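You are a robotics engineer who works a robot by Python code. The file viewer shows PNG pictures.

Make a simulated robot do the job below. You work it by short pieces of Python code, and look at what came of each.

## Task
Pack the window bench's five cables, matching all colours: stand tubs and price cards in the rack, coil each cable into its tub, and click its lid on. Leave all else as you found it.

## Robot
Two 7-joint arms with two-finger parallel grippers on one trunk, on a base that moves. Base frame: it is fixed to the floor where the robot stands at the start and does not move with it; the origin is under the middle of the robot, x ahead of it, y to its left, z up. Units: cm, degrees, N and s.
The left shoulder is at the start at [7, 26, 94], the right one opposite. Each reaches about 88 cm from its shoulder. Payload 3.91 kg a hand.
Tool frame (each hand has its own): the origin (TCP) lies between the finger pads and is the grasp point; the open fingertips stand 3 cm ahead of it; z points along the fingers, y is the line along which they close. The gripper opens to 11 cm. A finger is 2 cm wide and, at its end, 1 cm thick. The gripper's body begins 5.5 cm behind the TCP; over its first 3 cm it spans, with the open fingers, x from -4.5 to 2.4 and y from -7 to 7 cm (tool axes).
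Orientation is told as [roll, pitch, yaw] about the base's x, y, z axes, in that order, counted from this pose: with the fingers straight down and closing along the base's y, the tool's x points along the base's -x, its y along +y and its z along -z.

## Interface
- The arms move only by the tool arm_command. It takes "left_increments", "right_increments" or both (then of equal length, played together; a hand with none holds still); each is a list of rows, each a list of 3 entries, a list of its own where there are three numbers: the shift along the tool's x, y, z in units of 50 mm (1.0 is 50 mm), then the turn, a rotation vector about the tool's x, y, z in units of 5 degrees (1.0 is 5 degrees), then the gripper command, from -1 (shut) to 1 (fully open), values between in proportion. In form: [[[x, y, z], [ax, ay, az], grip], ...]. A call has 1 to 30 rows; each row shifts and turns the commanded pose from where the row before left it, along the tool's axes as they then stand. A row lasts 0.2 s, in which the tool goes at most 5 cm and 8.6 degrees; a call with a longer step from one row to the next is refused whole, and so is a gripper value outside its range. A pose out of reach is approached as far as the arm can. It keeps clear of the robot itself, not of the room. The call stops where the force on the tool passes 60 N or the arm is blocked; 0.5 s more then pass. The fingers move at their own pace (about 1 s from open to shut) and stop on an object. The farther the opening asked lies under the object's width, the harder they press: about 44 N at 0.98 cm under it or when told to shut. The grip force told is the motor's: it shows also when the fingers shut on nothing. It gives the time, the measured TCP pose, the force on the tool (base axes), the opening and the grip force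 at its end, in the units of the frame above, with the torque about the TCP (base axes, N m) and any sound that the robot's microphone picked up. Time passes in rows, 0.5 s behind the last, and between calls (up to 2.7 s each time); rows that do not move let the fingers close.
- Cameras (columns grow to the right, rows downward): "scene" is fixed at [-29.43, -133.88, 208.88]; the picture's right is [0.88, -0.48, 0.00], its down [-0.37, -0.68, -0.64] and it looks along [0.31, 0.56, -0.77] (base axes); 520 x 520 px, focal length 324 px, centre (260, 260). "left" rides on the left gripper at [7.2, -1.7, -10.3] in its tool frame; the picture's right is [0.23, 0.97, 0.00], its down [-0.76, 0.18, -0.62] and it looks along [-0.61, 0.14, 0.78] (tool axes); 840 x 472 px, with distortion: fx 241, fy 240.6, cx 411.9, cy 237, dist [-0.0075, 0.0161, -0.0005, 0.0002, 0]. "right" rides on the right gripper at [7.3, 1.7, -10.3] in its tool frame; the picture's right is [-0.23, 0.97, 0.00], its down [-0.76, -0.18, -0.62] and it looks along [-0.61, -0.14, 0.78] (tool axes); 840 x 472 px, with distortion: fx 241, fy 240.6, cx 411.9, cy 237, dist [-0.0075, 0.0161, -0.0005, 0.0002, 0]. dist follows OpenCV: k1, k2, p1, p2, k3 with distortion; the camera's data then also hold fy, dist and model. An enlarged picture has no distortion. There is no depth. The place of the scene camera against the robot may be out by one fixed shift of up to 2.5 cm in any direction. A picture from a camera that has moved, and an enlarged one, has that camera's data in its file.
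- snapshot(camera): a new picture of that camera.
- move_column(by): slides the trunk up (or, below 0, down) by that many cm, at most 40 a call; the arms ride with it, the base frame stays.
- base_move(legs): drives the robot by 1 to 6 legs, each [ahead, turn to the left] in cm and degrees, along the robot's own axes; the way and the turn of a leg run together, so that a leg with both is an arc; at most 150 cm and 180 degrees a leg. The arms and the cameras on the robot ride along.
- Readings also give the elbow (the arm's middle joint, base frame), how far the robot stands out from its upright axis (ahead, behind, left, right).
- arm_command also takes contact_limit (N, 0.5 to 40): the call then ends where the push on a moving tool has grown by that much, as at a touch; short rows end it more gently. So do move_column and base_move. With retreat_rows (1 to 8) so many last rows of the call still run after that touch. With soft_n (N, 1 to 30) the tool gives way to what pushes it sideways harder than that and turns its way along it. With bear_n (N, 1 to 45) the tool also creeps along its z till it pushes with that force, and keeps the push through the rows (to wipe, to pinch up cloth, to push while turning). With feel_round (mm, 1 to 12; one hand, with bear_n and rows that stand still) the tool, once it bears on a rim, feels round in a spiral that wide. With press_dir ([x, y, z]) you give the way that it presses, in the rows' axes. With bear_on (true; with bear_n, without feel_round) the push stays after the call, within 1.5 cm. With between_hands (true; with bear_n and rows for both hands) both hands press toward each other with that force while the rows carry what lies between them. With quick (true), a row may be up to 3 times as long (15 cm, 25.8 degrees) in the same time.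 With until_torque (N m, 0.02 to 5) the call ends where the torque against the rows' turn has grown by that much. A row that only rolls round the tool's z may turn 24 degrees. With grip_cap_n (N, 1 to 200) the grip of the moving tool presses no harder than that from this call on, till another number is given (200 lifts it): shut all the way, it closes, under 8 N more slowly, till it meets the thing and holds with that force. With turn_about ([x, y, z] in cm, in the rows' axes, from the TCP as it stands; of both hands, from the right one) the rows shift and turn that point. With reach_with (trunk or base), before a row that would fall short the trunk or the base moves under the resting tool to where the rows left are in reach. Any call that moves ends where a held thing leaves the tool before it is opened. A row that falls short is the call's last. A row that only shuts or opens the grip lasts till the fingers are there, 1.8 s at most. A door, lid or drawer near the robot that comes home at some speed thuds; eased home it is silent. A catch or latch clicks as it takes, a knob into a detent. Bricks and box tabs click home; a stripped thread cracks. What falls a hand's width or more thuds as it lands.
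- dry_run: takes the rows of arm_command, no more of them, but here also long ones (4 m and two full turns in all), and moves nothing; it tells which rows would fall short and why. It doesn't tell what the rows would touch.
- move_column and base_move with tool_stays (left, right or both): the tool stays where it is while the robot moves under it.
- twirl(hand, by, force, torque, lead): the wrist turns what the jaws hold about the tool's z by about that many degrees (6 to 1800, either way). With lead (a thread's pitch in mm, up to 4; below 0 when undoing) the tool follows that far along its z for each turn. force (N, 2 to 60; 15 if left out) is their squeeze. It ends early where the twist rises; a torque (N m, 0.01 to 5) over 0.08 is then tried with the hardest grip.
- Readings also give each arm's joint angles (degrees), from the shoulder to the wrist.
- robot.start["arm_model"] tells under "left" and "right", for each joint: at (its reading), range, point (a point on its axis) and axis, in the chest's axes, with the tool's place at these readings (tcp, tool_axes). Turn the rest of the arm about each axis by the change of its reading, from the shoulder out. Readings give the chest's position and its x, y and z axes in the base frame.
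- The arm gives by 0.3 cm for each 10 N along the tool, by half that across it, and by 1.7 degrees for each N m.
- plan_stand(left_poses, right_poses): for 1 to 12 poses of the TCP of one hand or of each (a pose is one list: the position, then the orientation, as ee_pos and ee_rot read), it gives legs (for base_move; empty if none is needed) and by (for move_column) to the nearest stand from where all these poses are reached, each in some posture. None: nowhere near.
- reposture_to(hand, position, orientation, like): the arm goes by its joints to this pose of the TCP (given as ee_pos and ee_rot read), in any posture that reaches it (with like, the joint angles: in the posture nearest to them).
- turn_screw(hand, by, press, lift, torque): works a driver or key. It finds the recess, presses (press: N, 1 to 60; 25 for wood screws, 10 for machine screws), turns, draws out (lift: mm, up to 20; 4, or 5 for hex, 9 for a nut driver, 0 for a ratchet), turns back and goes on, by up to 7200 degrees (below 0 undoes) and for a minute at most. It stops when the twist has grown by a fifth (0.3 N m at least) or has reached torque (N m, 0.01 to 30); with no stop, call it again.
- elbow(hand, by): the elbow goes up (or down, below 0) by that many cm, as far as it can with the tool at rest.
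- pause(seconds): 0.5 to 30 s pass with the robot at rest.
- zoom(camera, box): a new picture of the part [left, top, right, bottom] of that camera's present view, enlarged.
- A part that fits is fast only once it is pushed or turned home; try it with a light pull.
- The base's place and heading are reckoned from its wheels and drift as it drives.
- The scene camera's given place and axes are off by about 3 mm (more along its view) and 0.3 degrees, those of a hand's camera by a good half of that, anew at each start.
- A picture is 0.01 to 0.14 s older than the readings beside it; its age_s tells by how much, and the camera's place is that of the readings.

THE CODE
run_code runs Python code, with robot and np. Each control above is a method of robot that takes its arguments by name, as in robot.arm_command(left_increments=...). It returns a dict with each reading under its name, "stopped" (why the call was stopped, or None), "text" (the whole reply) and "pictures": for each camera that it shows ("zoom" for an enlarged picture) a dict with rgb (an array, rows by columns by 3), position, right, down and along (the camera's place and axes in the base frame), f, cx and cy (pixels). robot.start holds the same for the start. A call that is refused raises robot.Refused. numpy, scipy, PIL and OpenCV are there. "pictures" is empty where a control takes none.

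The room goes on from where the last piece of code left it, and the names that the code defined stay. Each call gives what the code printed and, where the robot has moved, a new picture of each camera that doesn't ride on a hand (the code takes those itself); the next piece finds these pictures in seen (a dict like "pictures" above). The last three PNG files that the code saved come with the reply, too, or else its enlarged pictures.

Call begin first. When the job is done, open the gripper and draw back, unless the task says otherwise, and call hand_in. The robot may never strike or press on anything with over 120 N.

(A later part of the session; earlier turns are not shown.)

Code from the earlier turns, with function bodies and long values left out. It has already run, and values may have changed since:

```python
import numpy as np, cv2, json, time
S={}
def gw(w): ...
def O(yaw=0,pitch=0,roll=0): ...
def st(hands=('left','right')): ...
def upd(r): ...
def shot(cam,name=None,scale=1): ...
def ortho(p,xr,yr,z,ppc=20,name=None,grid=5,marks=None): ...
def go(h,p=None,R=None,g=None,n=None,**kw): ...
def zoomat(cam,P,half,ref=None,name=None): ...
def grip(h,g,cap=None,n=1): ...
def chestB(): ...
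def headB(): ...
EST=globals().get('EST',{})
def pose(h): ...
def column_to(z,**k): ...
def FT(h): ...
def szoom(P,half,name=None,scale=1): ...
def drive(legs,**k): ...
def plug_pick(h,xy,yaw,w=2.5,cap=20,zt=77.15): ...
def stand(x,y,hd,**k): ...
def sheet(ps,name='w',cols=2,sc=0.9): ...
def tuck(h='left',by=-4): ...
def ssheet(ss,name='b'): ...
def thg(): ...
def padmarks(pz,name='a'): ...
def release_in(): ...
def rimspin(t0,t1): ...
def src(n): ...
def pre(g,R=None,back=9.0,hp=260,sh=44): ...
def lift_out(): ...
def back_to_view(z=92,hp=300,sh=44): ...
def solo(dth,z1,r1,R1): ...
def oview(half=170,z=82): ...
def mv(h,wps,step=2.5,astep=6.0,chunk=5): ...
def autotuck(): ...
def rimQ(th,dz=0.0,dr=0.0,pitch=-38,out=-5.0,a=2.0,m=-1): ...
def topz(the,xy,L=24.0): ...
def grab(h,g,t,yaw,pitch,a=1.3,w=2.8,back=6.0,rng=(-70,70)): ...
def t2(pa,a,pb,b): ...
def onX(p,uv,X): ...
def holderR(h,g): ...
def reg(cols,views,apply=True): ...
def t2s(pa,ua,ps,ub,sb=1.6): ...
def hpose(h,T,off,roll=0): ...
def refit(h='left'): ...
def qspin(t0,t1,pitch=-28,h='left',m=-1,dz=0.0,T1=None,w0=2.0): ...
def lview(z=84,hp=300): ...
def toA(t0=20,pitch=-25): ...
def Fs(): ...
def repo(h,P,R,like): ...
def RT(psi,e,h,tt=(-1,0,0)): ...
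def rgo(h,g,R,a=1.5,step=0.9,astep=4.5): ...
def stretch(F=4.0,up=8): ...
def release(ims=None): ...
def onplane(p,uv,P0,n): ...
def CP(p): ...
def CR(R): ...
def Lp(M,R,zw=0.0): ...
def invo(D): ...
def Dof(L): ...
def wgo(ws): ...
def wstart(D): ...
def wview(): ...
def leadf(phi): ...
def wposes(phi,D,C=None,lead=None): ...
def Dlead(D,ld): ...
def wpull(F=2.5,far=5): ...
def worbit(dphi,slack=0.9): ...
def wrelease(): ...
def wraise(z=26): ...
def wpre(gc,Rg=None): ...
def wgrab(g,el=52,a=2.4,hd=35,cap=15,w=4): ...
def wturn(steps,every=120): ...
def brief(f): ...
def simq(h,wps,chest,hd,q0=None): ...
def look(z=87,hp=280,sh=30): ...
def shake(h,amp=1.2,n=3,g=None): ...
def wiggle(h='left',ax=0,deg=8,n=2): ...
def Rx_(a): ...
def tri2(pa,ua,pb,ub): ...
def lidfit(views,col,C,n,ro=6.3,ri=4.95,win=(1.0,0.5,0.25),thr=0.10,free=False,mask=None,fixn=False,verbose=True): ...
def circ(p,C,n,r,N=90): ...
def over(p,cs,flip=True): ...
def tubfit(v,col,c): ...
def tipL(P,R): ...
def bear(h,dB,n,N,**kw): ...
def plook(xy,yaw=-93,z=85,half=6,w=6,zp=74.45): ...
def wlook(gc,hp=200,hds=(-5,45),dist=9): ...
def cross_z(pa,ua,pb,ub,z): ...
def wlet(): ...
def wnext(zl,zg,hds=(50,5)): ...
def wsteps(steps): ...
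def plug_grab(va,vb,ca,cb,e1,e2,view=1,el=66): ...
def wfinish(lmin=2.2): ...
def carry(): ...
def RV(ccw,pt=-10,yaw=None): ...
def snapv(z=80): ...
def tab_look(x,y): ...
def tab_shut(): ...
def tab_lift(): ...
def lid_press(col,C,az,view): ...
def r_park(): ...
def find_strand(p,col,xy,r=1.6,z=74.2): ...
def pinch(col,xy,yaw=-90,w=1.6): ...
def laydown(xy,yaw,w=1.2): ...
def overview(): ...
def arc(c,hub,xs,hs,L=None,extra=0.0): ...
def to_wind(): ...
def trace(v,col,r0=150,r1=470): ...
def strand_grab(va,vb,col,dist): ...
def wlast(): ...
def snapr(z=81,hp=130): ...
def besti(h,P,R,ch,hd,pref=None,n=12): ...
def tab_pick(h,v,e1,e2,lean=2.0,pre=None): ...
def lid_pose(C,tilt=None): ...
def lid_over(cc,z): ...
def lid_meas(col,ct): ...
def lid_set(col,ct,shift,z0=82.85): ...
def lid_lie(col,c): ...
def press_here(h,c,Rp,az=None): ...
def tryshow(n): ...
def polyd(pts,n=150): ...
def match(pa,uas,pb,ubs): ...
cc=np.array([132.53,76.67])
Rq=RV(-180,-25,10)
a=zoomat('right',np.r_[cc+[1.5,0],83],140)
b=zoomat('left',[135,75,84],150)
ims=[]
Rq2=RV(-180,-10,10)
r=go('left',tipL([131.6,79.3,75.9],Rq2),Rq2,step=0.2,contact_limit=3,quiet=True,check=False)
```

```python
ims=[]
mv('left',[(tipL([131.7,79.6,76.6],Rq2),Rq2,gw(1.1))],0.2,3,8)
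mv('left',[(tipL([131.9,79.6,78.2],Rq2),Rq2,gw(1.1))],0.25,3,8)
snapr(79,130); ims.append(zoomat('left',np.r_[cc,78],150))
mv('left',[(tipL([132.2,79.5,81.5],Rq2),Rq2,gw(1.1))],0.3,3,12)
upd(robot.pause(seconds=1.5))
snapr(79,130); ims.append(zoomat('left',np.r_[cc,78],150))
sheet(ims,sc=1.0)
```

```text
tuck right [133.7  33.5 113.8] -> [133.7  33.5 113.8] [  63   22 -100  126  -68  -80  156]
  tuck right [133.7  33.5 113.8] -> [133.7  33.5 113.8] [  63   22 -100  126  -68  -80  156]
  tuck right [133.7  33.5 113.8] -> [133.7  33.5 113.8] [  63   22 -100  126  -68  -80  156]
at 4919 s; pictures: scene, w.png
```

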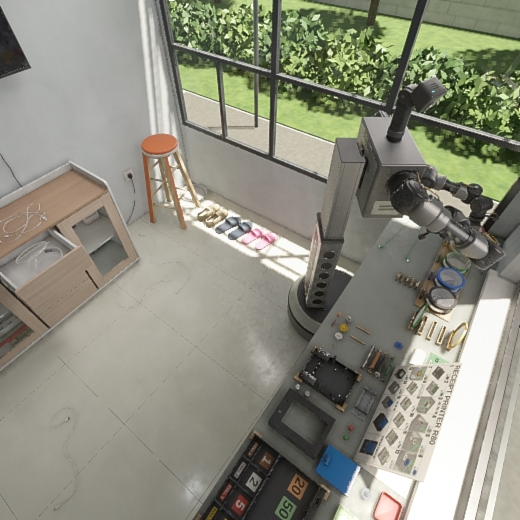

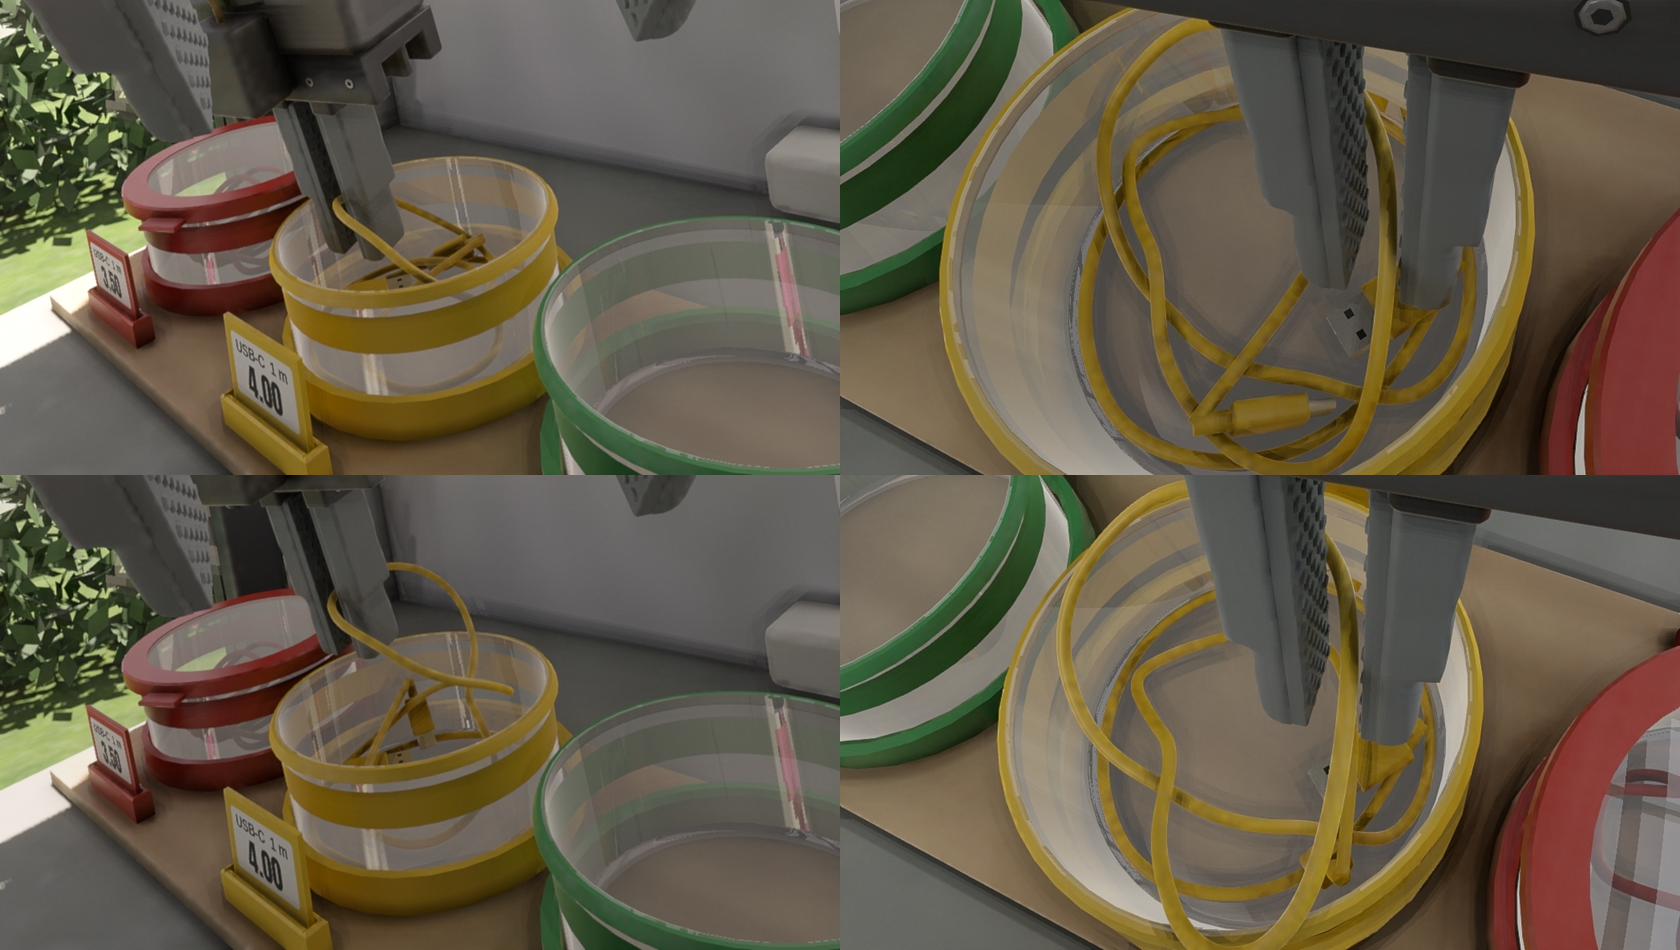

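```python
ims=[]
mv('left',[(tipL([133,77.5,83.5],Rq2),Rq2,gw(2.0)),(tipL([134,75.5,86],Rq),Rq,gw(3.0)),(tipL([134,75,90],Rq),Rq,gw(6.0))],0.7,3,12)
upd(robot.pause(seconds=1))
a=zoomat('right',np.r_[cc,80],130); b=zoomat('left',np.r_[cc,77],130)
sheet([a,b],sc=1.0)
ortho(b,(126,139),(70,83),75.6,ppc=55,name='b',grid=1)
st('left') if False else st()
```

```text
tuck right [134.1  34.1 114.2] -> [133.7  34.  114.4] [  63   22 -101  126  -68  -79  156]
  tuck right [133.7  33.5 114.5] -> [133.8  33.7 114.1] [  63   22 -101  126  -68  -79  156]
left B [132.81  74.75  92.73] rpy [   0.   25. -170.] F [-0.1  0.   0.4] T [-0.03 -0.03 -0.05] w 6.01 gf 0.1 q [  39  -10  -24   71  -51  -82 -126] elb [ 97.  75. 104.]
right B [121.01  60.82  93.19] rpy [  0.1 -48.3  54.9] F [ 0.3 -0.1 -0.4] T [0.03 0.02 0.01] w 7.97 gf 0.0 q [  63   22 -101  126  -68  -79  156] elb [134.  33. 114.]
t 4925.3 chest [ 80.43  42.34 130.94] stopped None {}
at 4925 s; pictures: scene, w.png, b.png
```

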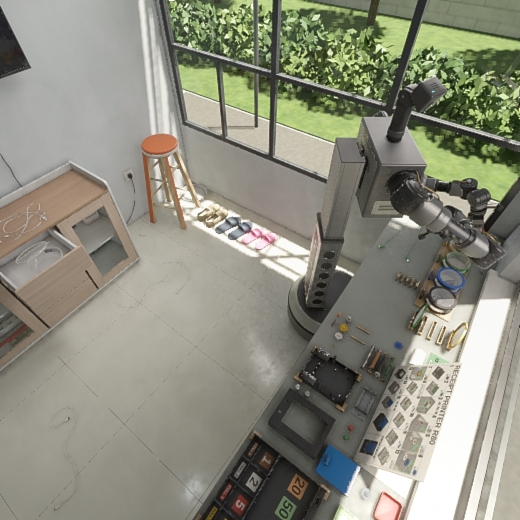

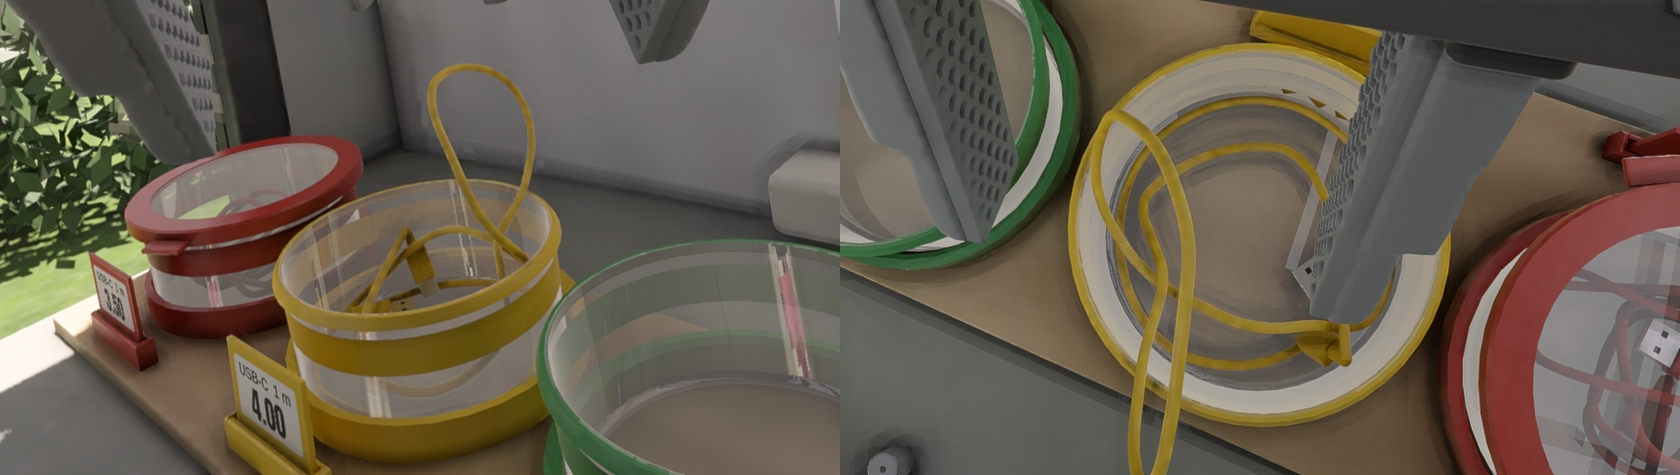

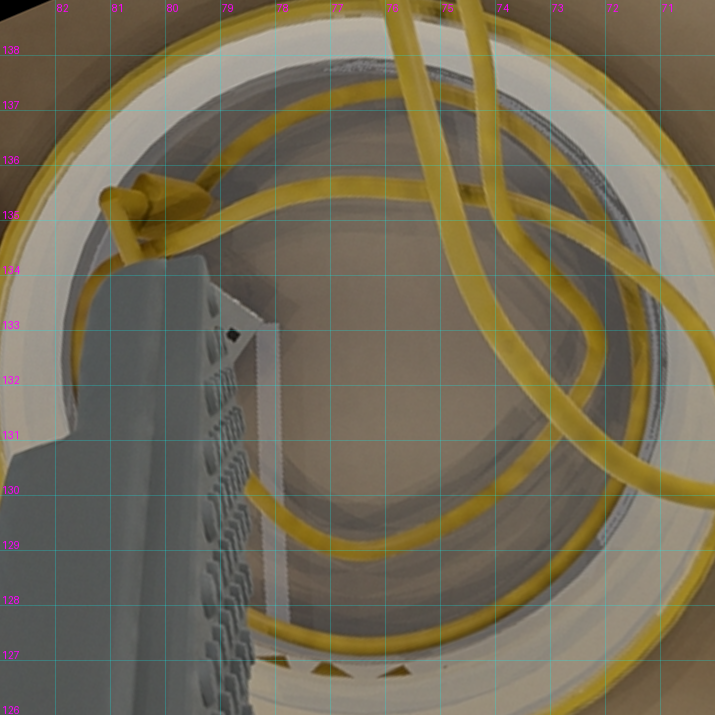

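```python
mv('left',[(tipL([133,80,90],Rq),Rq,gw(8.0))],1.5,3,12)
b2=zoomat('left',np.r_[cc+[0,1.5],77],110)
sheet([b,b2],sc=1.0)
ortho(b2,(126,139),(71,84),75.6,ppc=55,name='b',grid=1)
```

```text
tuck right [133.7  33.7 114.2] -> [133.6  33.8 113.6] [  63   22 -100  126  -68  -80  156]
at 4927 s; pictures: scene, w.png, b.png
```

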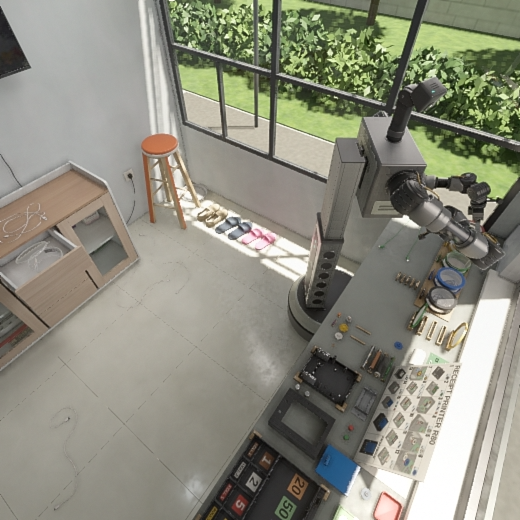

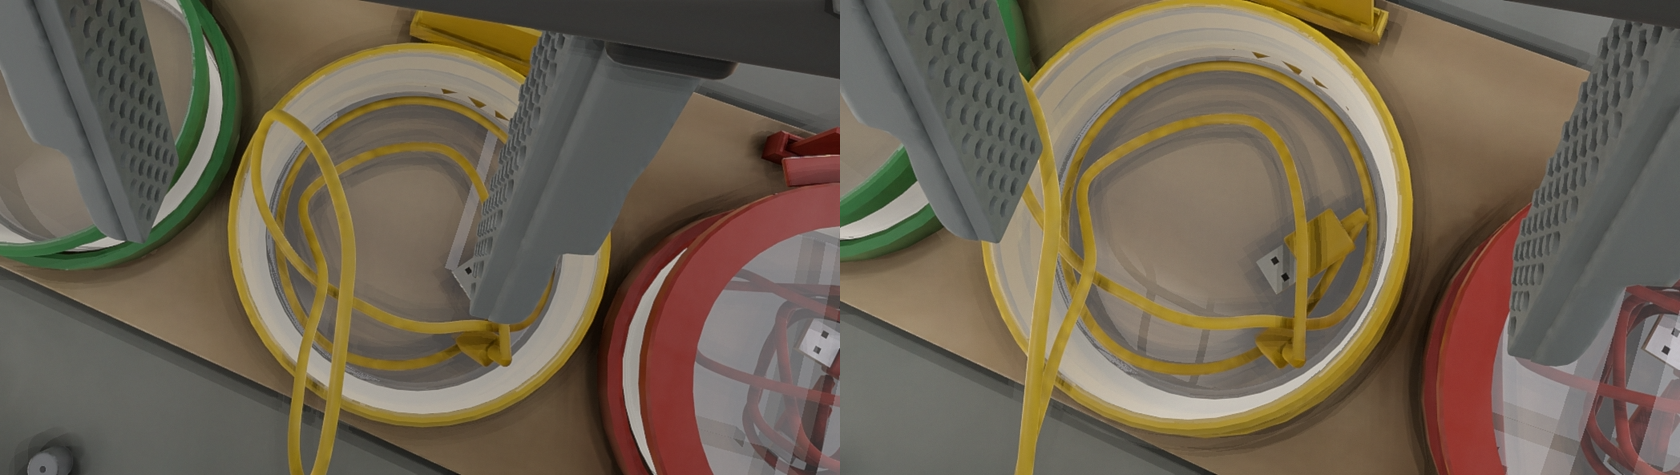

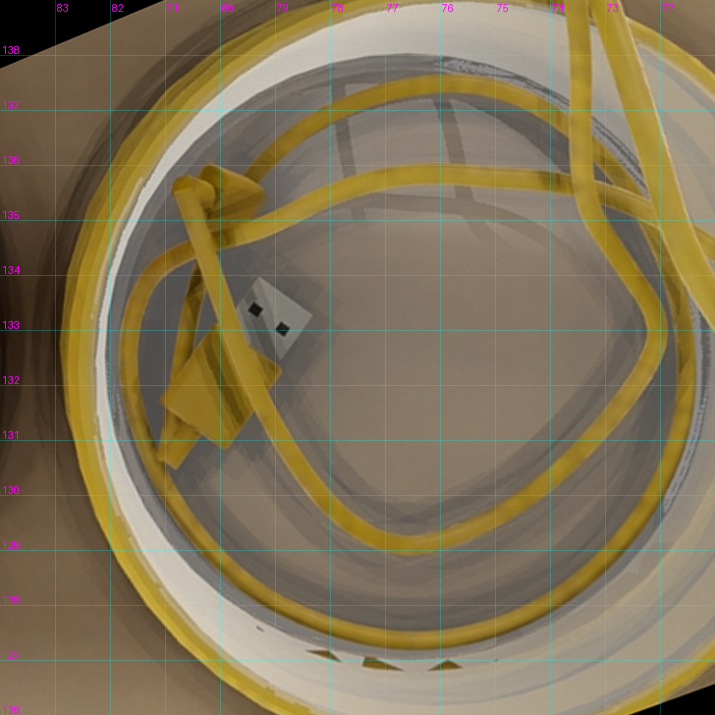

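```python
print(brief(stand)); print(brief(drive))
mv('left',[([128,80,99],RV(-178,-35,14),gw(3)),([124,77,103],RV(-175,-50,14),gw(3))],2,5,6)
ch=chestB()[0]; hd=headB()
simq('right',[(CP([44,-14,-34]),CR(O(25,-50))),(CP([48,-18,-32]),CR(O(38,-52)))],ch,hd)
simq('left',[([124,77,103],RV(k,-55,10)) for k in (-150,-120,-60,0)],ch,hd)
st()
```

```text
S robot x, y, heading sub ->('bx', 'by'); ->_; ptB 0 () ->b; np array () b None 2 sli - ->d; np degrees np arctan2 d 1 sub d 0 sub () () ->a; np linalg norm d () ->L; headB () ->h0; L 1.0 bool(<) 0 - ->legs; abs a () 90 bool(>) a 360 + 360 % 180 - ->('a', 'L'); neg ->L; 0 - L 0 0 - ->legs; legs ->('u', 'v'); abs u () 0.5 bool(>) abs v () 0.5 bool(>) float u () float v () ->legs; ->u; ->v; print legs () drive legs k () RET ->v; ->u;
EST clear () upd robot base_move () legs legs k () () ->r; S robot x, y, heading sub ->('x', 'y'); ->_; print base B ptB 0 () None 2 sli heading round headB () 1 () stopped r stopped sub stands out r stands out sub () r RET
  tuck right [133.7  33.8 114.2] -> [133.7  33.8 114.2] [  63   22 -100  126  -68  -80  156]
  tuck right [133.7  33.8 114.2] -> [133.7  33.8 114.2] [  63   22 -100  126  -68  -80  156]
[125.  56.  97.] [ 32.  43. -64. 135. -28. -70.  82.] m 9.0 e 0.0 0.0 elb [128.  15. 107.]
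[130.  55.  99.] [ 40.  53. -62. 129. -31. -43.  80.] m 15.0 e 0.0 0.0 elb [131.  11. 113.]
[124  77 103] [  17.   -1.  -23.  117.  -22.  -77. -125.] m 6.0 e 0.0 0.0 elb [84. 74. 96.]
[124  77 103] [  15.   -5.  -24.  117.   -6.  -78. -113.] m 2.0 e 0.0 0.0 elb [84. 71. 95.]
[124  77 103] [ 14.  -7. -24. 117.   2. -78. -63.] m 0.0 e 0.0 0.0 elb [84. 70. 95.]
[124  77 103] [ 14.  -7. -24. 117.   3. -78.  -3.] m 0.0 e 0.0 0.0 elb [84. 70. 95.]
left B [123.99  76.97 103.02] rpy [   5.9   49.8 -158.3] F [-0.3  0.6 -0.6] T [-0.03 -0.03 -0.05] w 3.1 gf 0.1 q [  21   -3  -20  115  -43  -85 -129] elb [87. 74. 97.]
right B [121.    60.82  93.19] rpy [  0.  -48.2  54.9] F [-1.  -0.3 -0.1] T [-0.   -0.02 -0.01] w 7.97 gf 0.1 q [  63   22 -100  126  -68  -80  156] elb [134.  33. 114.]
t 4933.1 chest [ 80.42  42.34 130.92] stopped None {}
at 4933 s; pictures: scene
```

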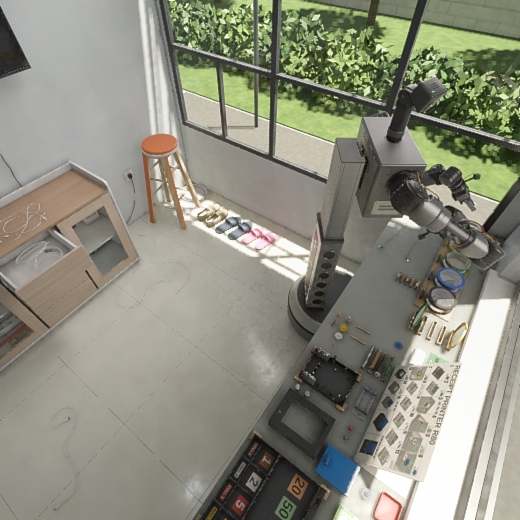

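```python
mv('right',[(CP([44,-14,-34]),CR(O(25,-50)),gw(8)),(CP([48,-18,-32]),CR(O(38,-52)),gw(8))],2.5,7,8)
mv('left',[([124,77,103],RV(k,-55,10),gw(6)) for k in (-120,-60,0)],2.5,8,8)
column_to(138)
drive([[-12,0]])
stand(50,46,0)
st()
```

```text
tuck right [137.1  15.7 125.3] -> [136.2  13.8 123.2] [  74   54 -113  129   -3  -42   82]
  tuck right [136.2  13.8 123.2] -> [135.5  12.8 120.8] [  66   56 -101  129   -9  -42   81]
  tuck right [135.5  12.8 120.8] -> [134.3  11.7 118.3] [ 58  56 -89 129 -16 -42  82]
  tuck right [134.3  11.7 118.3] -> [133.1  11.  116.1] [ 50  56 -78 129 -22 -42  81]
base B [70.69 35.72] heading 34.7 stopped None stands out [60.2, 28.4, 32.4, 62.7]
[[0.0, -61.17787799201159], [-23.104148619984567, 0.0], [0.0, 26.432940556841686]]
base B [49.47 44.37] heading 1.3 stopped None stands out [60.1, 28.4, 32.3, 62.8]
left B [104.95  50.   110.23] rpy [  0.1 -54.9 -22.7] F [-0.6  0.4  0.2] T [0.   0.   0.01] w 6.03 gf 0.1 q [ 14  -8 -25 117  10 -78  -9] elb [ 68.  64. 103.]
right B [ 97.84  27.7  105.92] rpy [ -0.2 -51.8  39.7] F [-0.6 -0.3  0. ] T [ 0.   -0.01  0.02] w 7.97 gf 0.1 q [ 50  56 -77 129 -23 -42  81] elb [ 77. -11. 123.]
t 4957.2 chest [ 49.45  44.44 137.88] stopped None {}
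at 4957 s; pictures: scene
```

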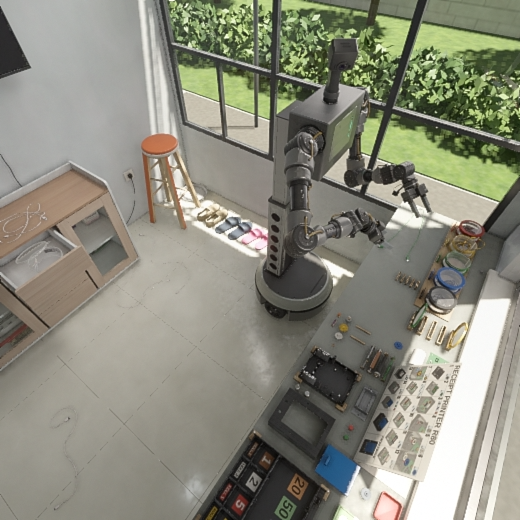

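```python
ch=chestB()[0]; hd=headB()
simq('left',[([102,54,105],O(-40,-35)),([98,56,100],O(-70,-10))],ch,hd)
mv('left',[([102,54,105],O(-40,-35),gw(6)),([98,56,100],O(-70,-10),gw(6))],2.5,7,8)
column_to(131)
p=plook([96.5,54],-90,z=86,half=8)
sheet([p,shot('left')],sc=1.0); st()
```

```text
[102  54 105] [  19.   -7.  -24.  113.   49. -104.  -61.] m 0.0 e 0.0 0.0 elb [ 71.  65. 103.]
[ 98  56 100] [  13.   -7.  -18.  108.   12. -108.  -63.] m 0.0 e 2.1 9.3 elb [ 68.  65. 102.]
left B [96.57 54.03 86.  ] rpy [ -0.2   0.  -90. ] F [-0.1 -0.5 -0.1] T [-0.05 -0.02  0.03] w 6.03 gf 0.1 q [  75   10 -105   88  -72  -14   76] elb [ 92.  75. 120.]
right B [97.88 27.76 99.01] rpy [ -0.2 -51.8  39.7] F [-0.  -0.7  0.3] T [ 0.04 -0.02  0.  ] w 7.97 gf 0.0 q [ 49  56 -77 129 -23 -42  81] elb [ 77. -11. 116.]
t 4965.4 chest [ 49.37  44.68 131.04] stopped None {}
at 4965 s; pictures: scene, b.png, w.png
```

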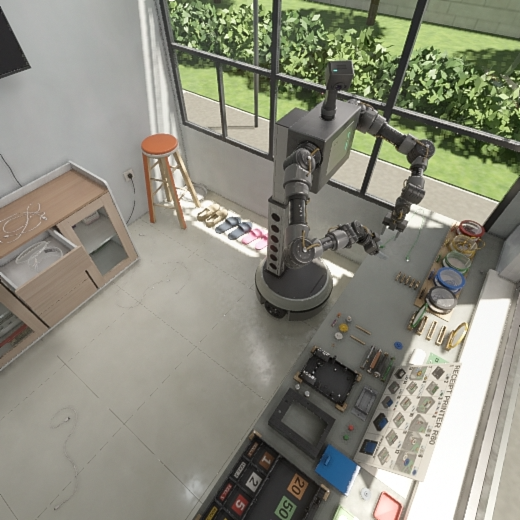

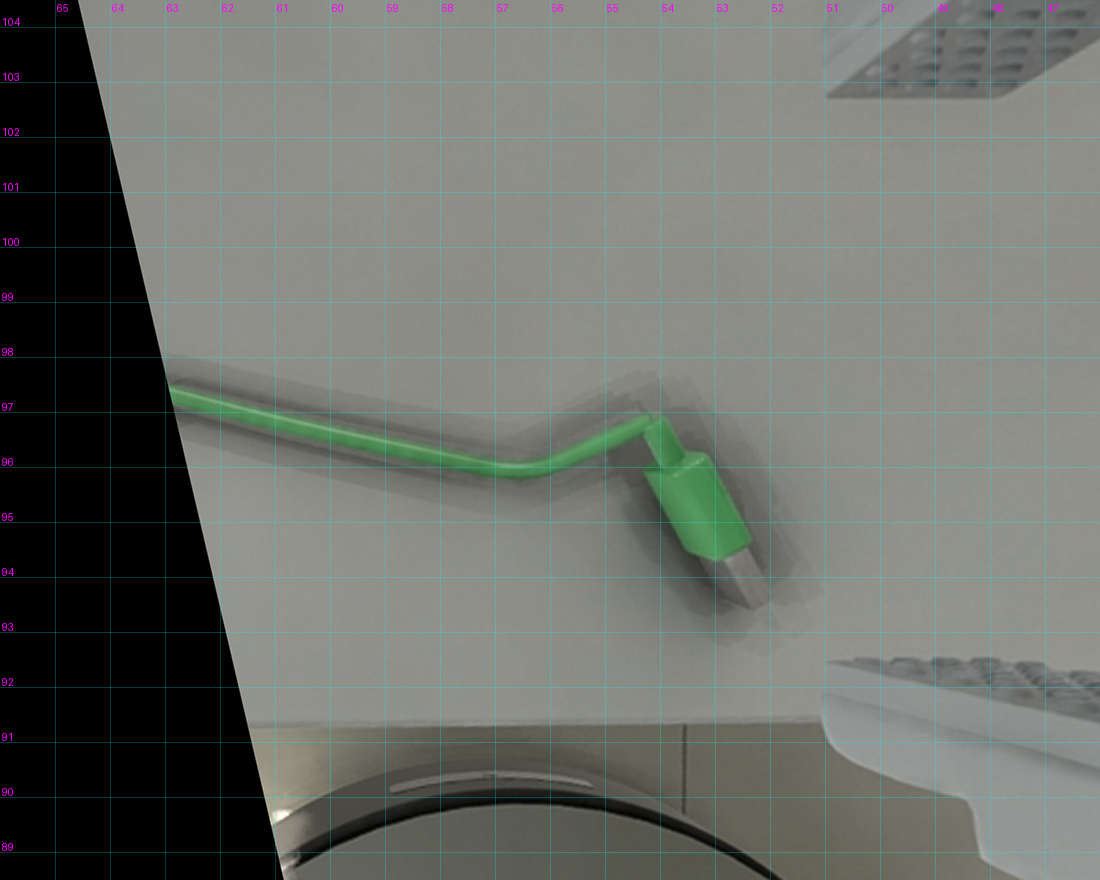

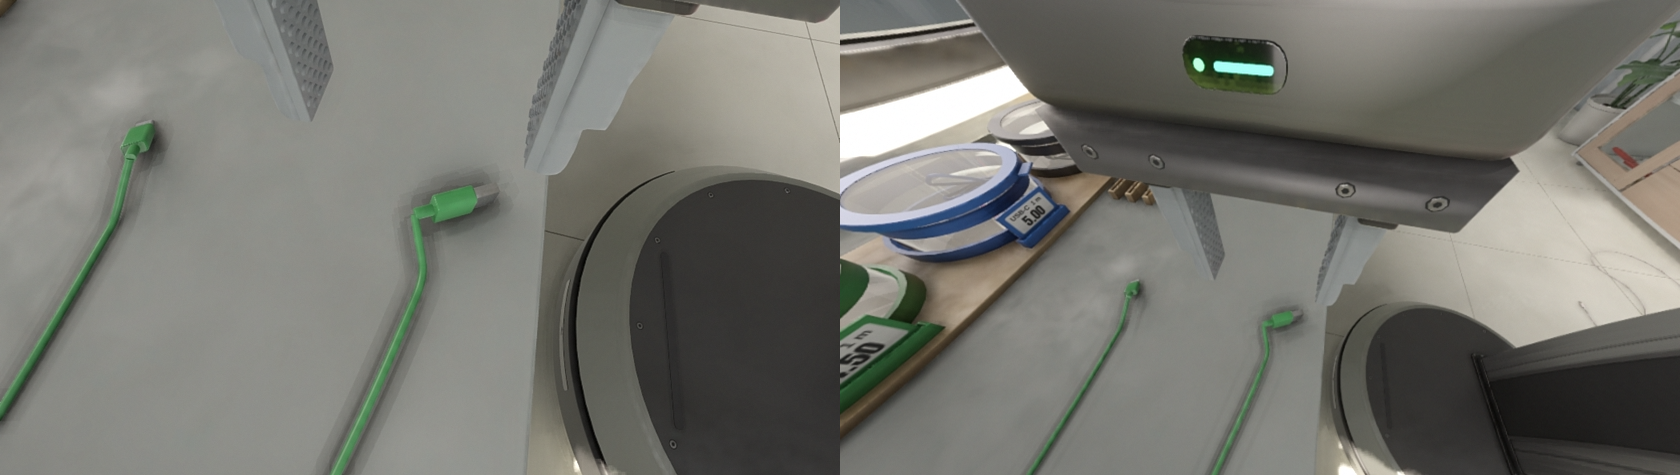

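```python
z1=zoomat('left',[95.2,53.3,74.6],50); z2=zoomat('left',[109.5,53.5,74.4],50)
z3=zoomat('right',[95.2,53.3,74.6],45); z4=zoomat('right',[109.5,53.5,74.4],45)
sheet([z1,z2,z3,z4],sc=1.0)
```

```text
at 4965 s; pictures: w.png
```

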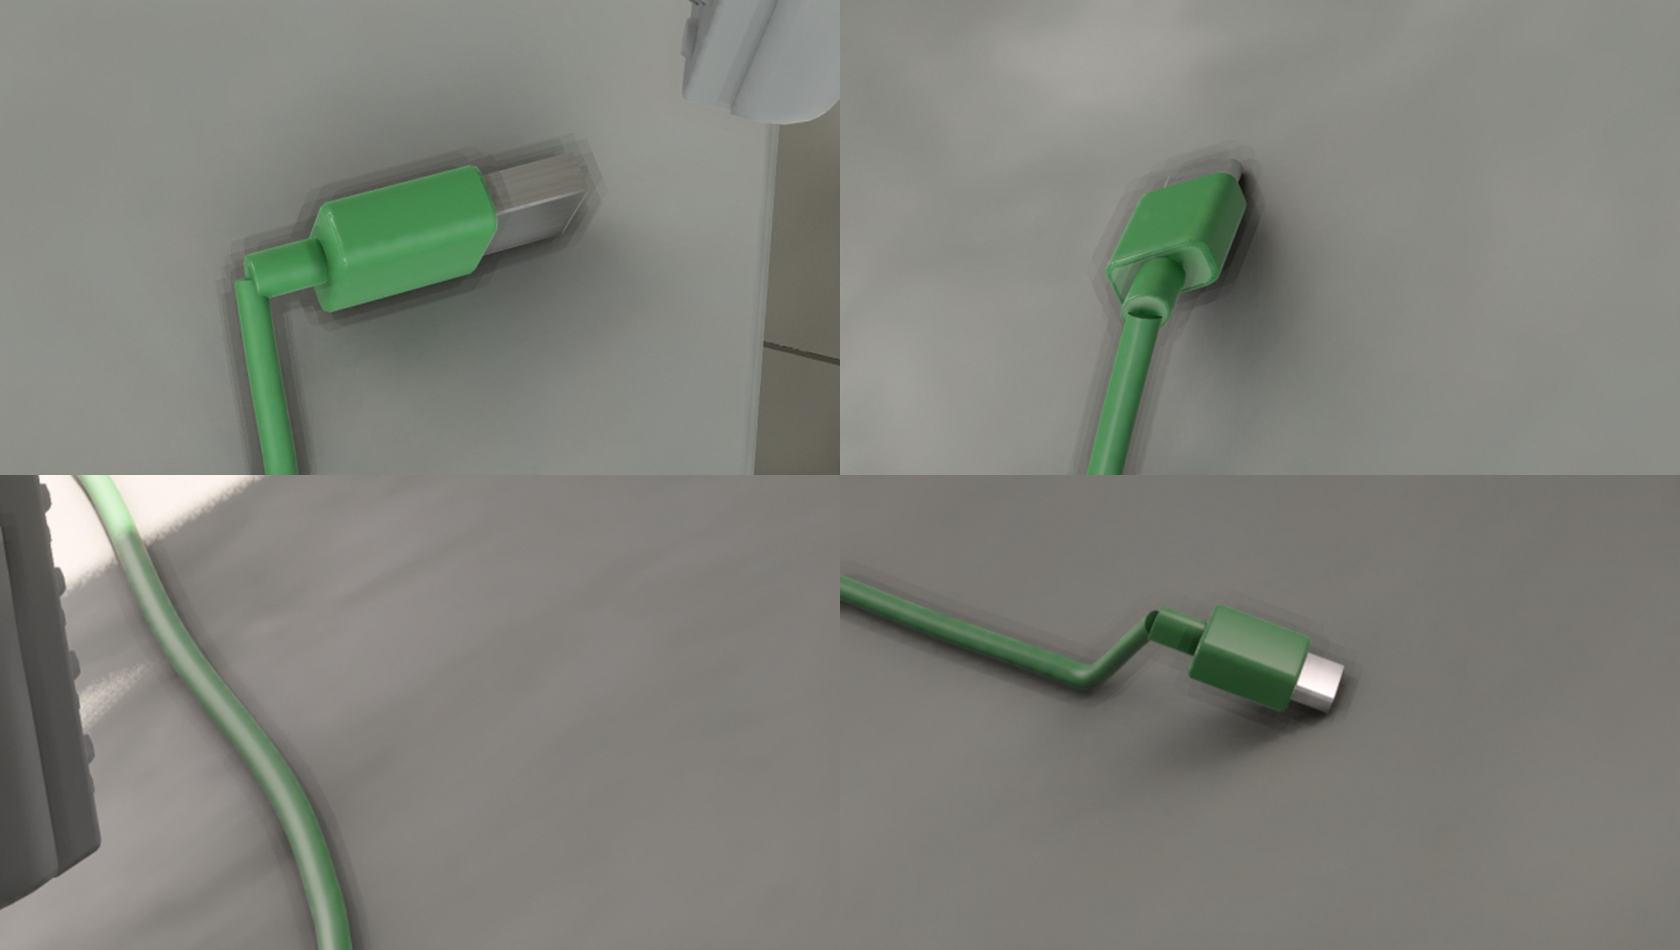

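```python
g1,gap=tri2(z2,(1178-840,215),z4,(1250-840,657-475)); print(g1,gap)
p=plook([109.5,53.8],-95,z=85,half=5,zp=74.9)
st()
```

```text
[109.92  53.73  75.03] 0.2506297776366545
left B [109.47  53.76  85.01] rpy [  0.    0.1 -95. ] F [-0.1 -0.5 -0.7] T [ 0.01 -0.02  0.03] w 6.03 gf 0.0 q [  76   -3 -111   43  -66    4   44] elb [ 93.  66. 121.]
right B [97.89 27.71 99.  ] rpy [ -0.2 -51.8  39.7] F [-0.8  0.3 -0.3] T [-0.01  0.02  0.  ] w 7.97 gf 0.1 q [ 49  56 -77 129 -23 -42  81] elb [ 77. -11. 116.]
t 4967.1 chest [ 49.38  44.61 131.04] stopped None {}
at 4967 s; pictures: scene, b.png
```

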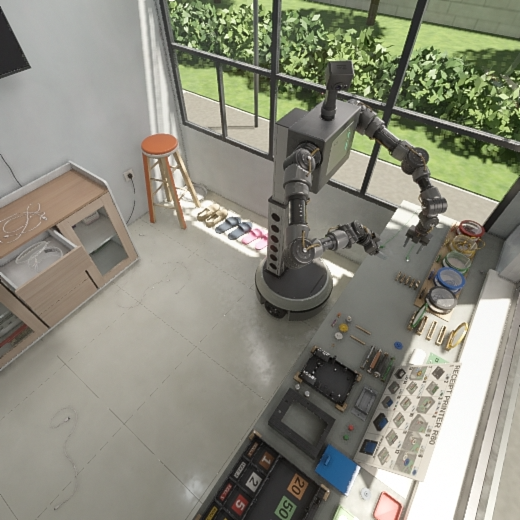

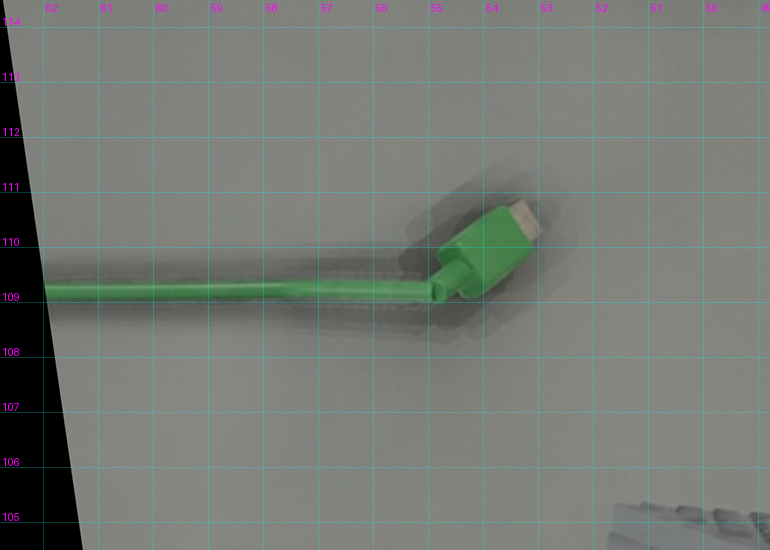

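```python
column_to(127.5,tool_stays='left')
plug_pick('left',[109.92,53.9],-56,w=2.6,cap=25)
sheet([zoomat('left',[109.9,53.9,75],90),zoomat('right',[109.9,53.9,76],60)],sc=1.0)
```

```text
left B [109.87  53.89  77.15] rpy [ -0.1  -0.1 -56.1] F [0.2 0.6 0.4] T [0.01 0.   0.  ] w 0.99 gf 25.0 q [  69  -11 -111   20  -65    8   69] elb [ 90.  61. 113.]
t 4975.6 chest [ 49.3   44.65 127.34] stopped None {}
at 4976 s; pictures: scene, w.png
```

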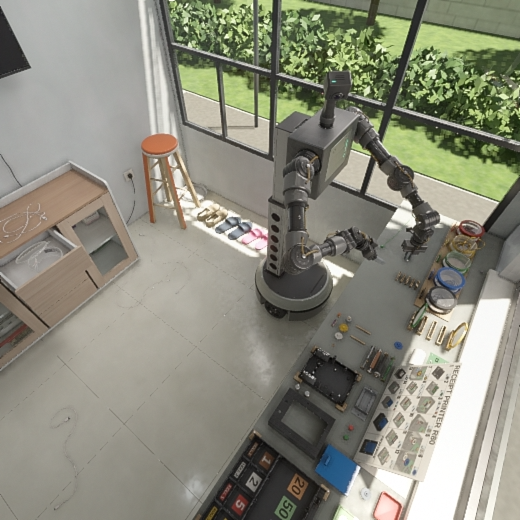

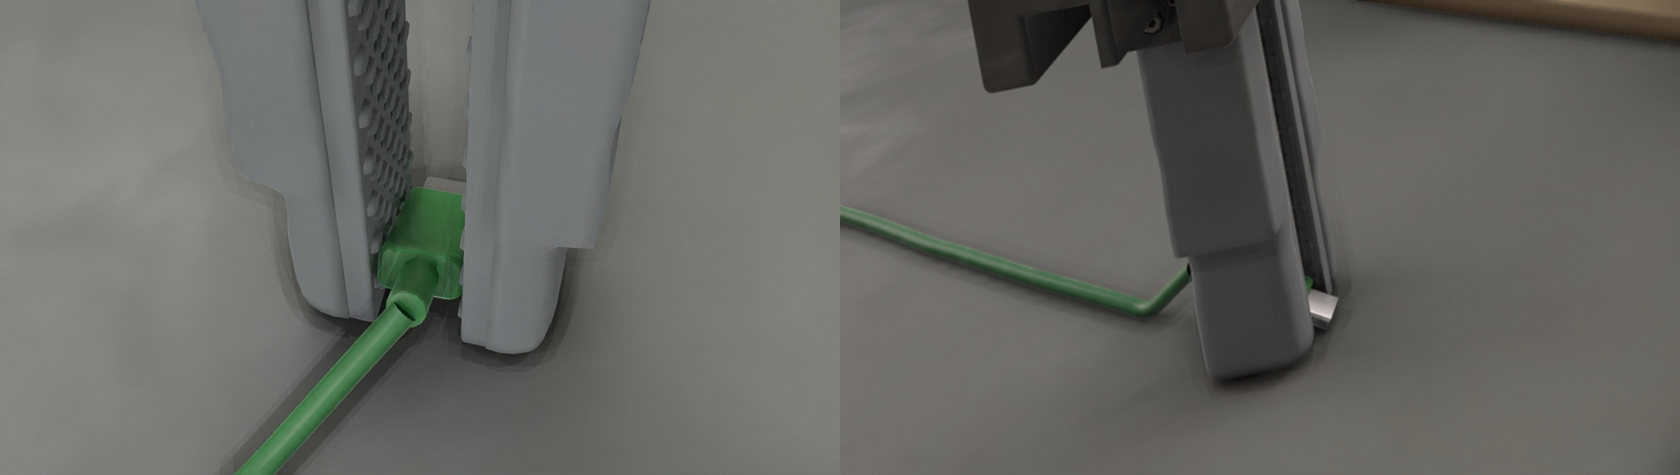

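```python
mv('left',[([109.9,54,81],O(-56)),([109,55,90],O(-62,-22))],1.5,5,8)
column_to(142.5)
tuck('left',-14); tuck('left',-5)
st()
ssheet([szoom([105,70,85],60)])
```

```text
tuck left [ 90.4  82.5 133. ] -> [ 87.9  79.5 124.1] [ 58  15 -51  73 -83 -31  65]
  tuck left [ 87.9  79.5 124.1] -> [ 87.9  79.5 124.1] [ 58  15 -51  73 -83 -31  65]
left B [108.95  54.95 104.93] rpy [  0.2 -22.  -62.3] F [ 0.   0.  -0.6] T [-0.03 -0.03  0.01] w 0.99 gf 24.8 q [ 58  15 -51  73 -83 -31  65] elb [ 89.  79. 124.]
right B [ 97.84  27.8  110.35] rpy [ -0.2 -51.8  39.7] F [-0.3  0.1  0. ] T [ 0.    0.   -0.02] w 7.97 gf 0.1 q [ 50  56 -77 129 -23 -42  81] elb [ 77. -11. 127.]
t 4982.8 chest [ 49.34  44.54 142.26] stopped None {}
at 4983 s; pictures: scene, b.png
```

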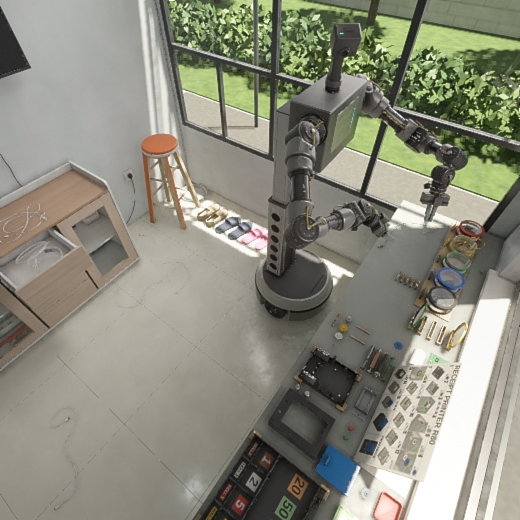

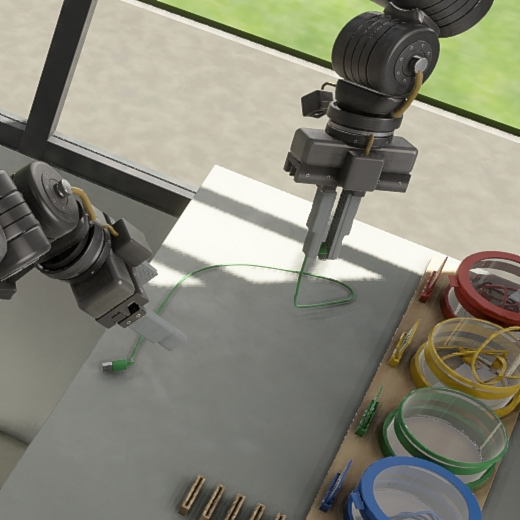

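```python
ss=[]
mv('left',[([110,61,110],O(-30,-55)),([113,67,120],O(-10,-72)),([113,69,135],O(-3,-88))],2,5,6)
ss.append(szoom([105,68,100],80))
mv('left',[([113,66,155],O(-3,-88)),([113,58,166],O(-5,-100))],2,5,6)
ss.append(szoom([105,62,100],80))
mv('left',[([112,56,176],O(-5,-100)),([108,50,177],O(-25,-112))],1.5,5,6)
ss.append(szoom([105,55,100],80))
ssheet(ss); st()
```

```text
left B [107.99  49.98 177.01] rpy [179.8 -67.9 155.2] F [ 0.5  0.2 -1. ] T [ 0.02 -0.02  0.  ] w 0.99 gf 24.9 q [ 81 -15  -4 103 -29 -69  33] elb [ 93.  61. 140.]
right B [ 97.82  27.76 110.37] rpy [ -0.1 -51.8  39.7] F [-0.9  0.2  0.4] T [-0.03 -0.01 -0.03] w 7.97 gf 0.2 q [ 50  56 -77 129 -23 -42  81] elb [ 77. -11. 127.]
t 5004.0 chest [ 49.42  44.49 142.27] stopped None {}
at 5004 s; pictures: scene, b.png
```

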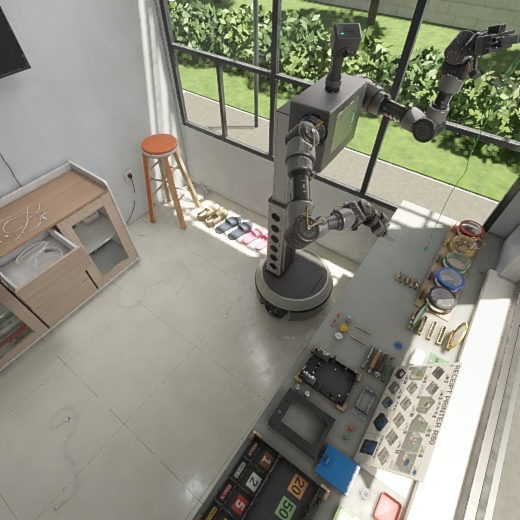

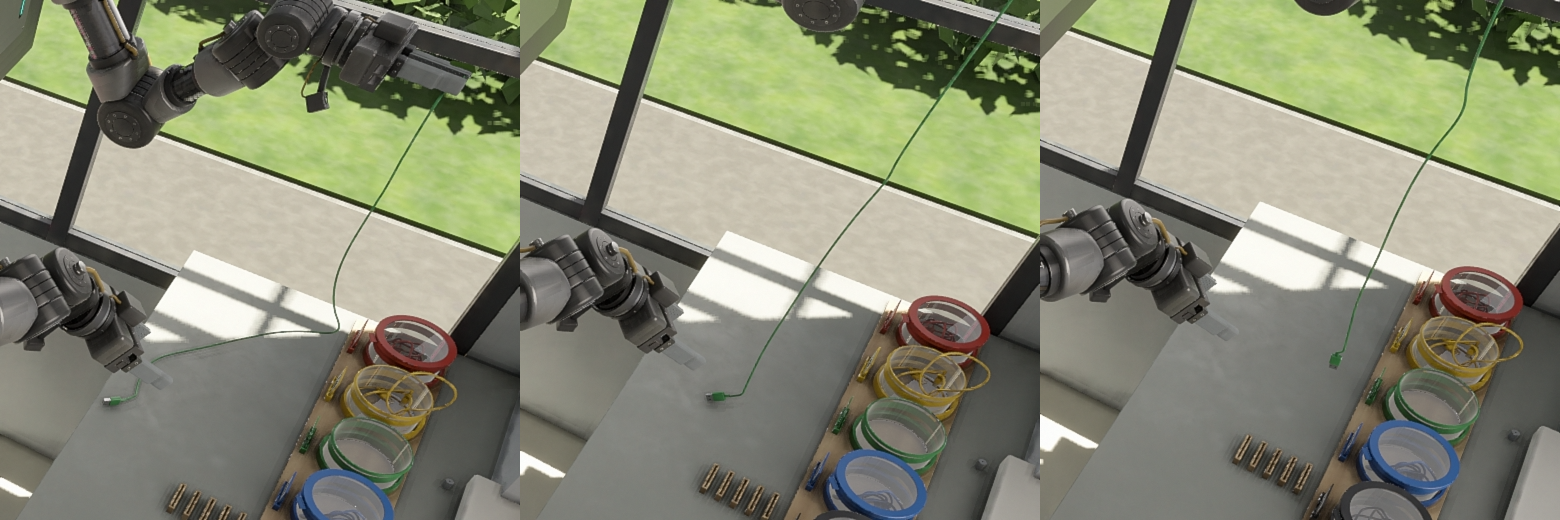

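```python
va,vb=to_wind(); st()
```

```text
base B [49.41 44.59] heading -14.6 stopped None stands out [62.5, 28.4, 33.1, 66.5]
  tuck right [ 54.3 -17.9 130.2] -> [ 51.9  -9.4 115.4] [ 13  44 -11 131 -58 -29  72]
  tuck right [ 51.9  10.5 104.5] -> [ 52.7  14.1 104.3] [  1   3   0 122 -41   9  28]
left B [ 99.44  33.58 169.07] rpy [-143.8   58.3  -43.9] F [ 0.6  0.3 -0.1] T [0.04 0.01 0.  ] w 0.99 gf 24.4 q [  76   12  -17  111  -46  -16 -111] elb [101.  64. 136.]
right B [ 91.99  33.53 132.09] rpy [-179.8  -40.   170.3] F [ 0.3 -0.1  1. ] T [0.01 0.   0.  ] w 4.95 gf 0.1 q [  3  -7 -48 114  27  25 -26] elb [ 56.  23. 105.]
t 5040.4 chest [ 49.31  44.56 141.74] stopped None {}
at 5040 s; pictures: scene, a.png, w.png, b.png
```

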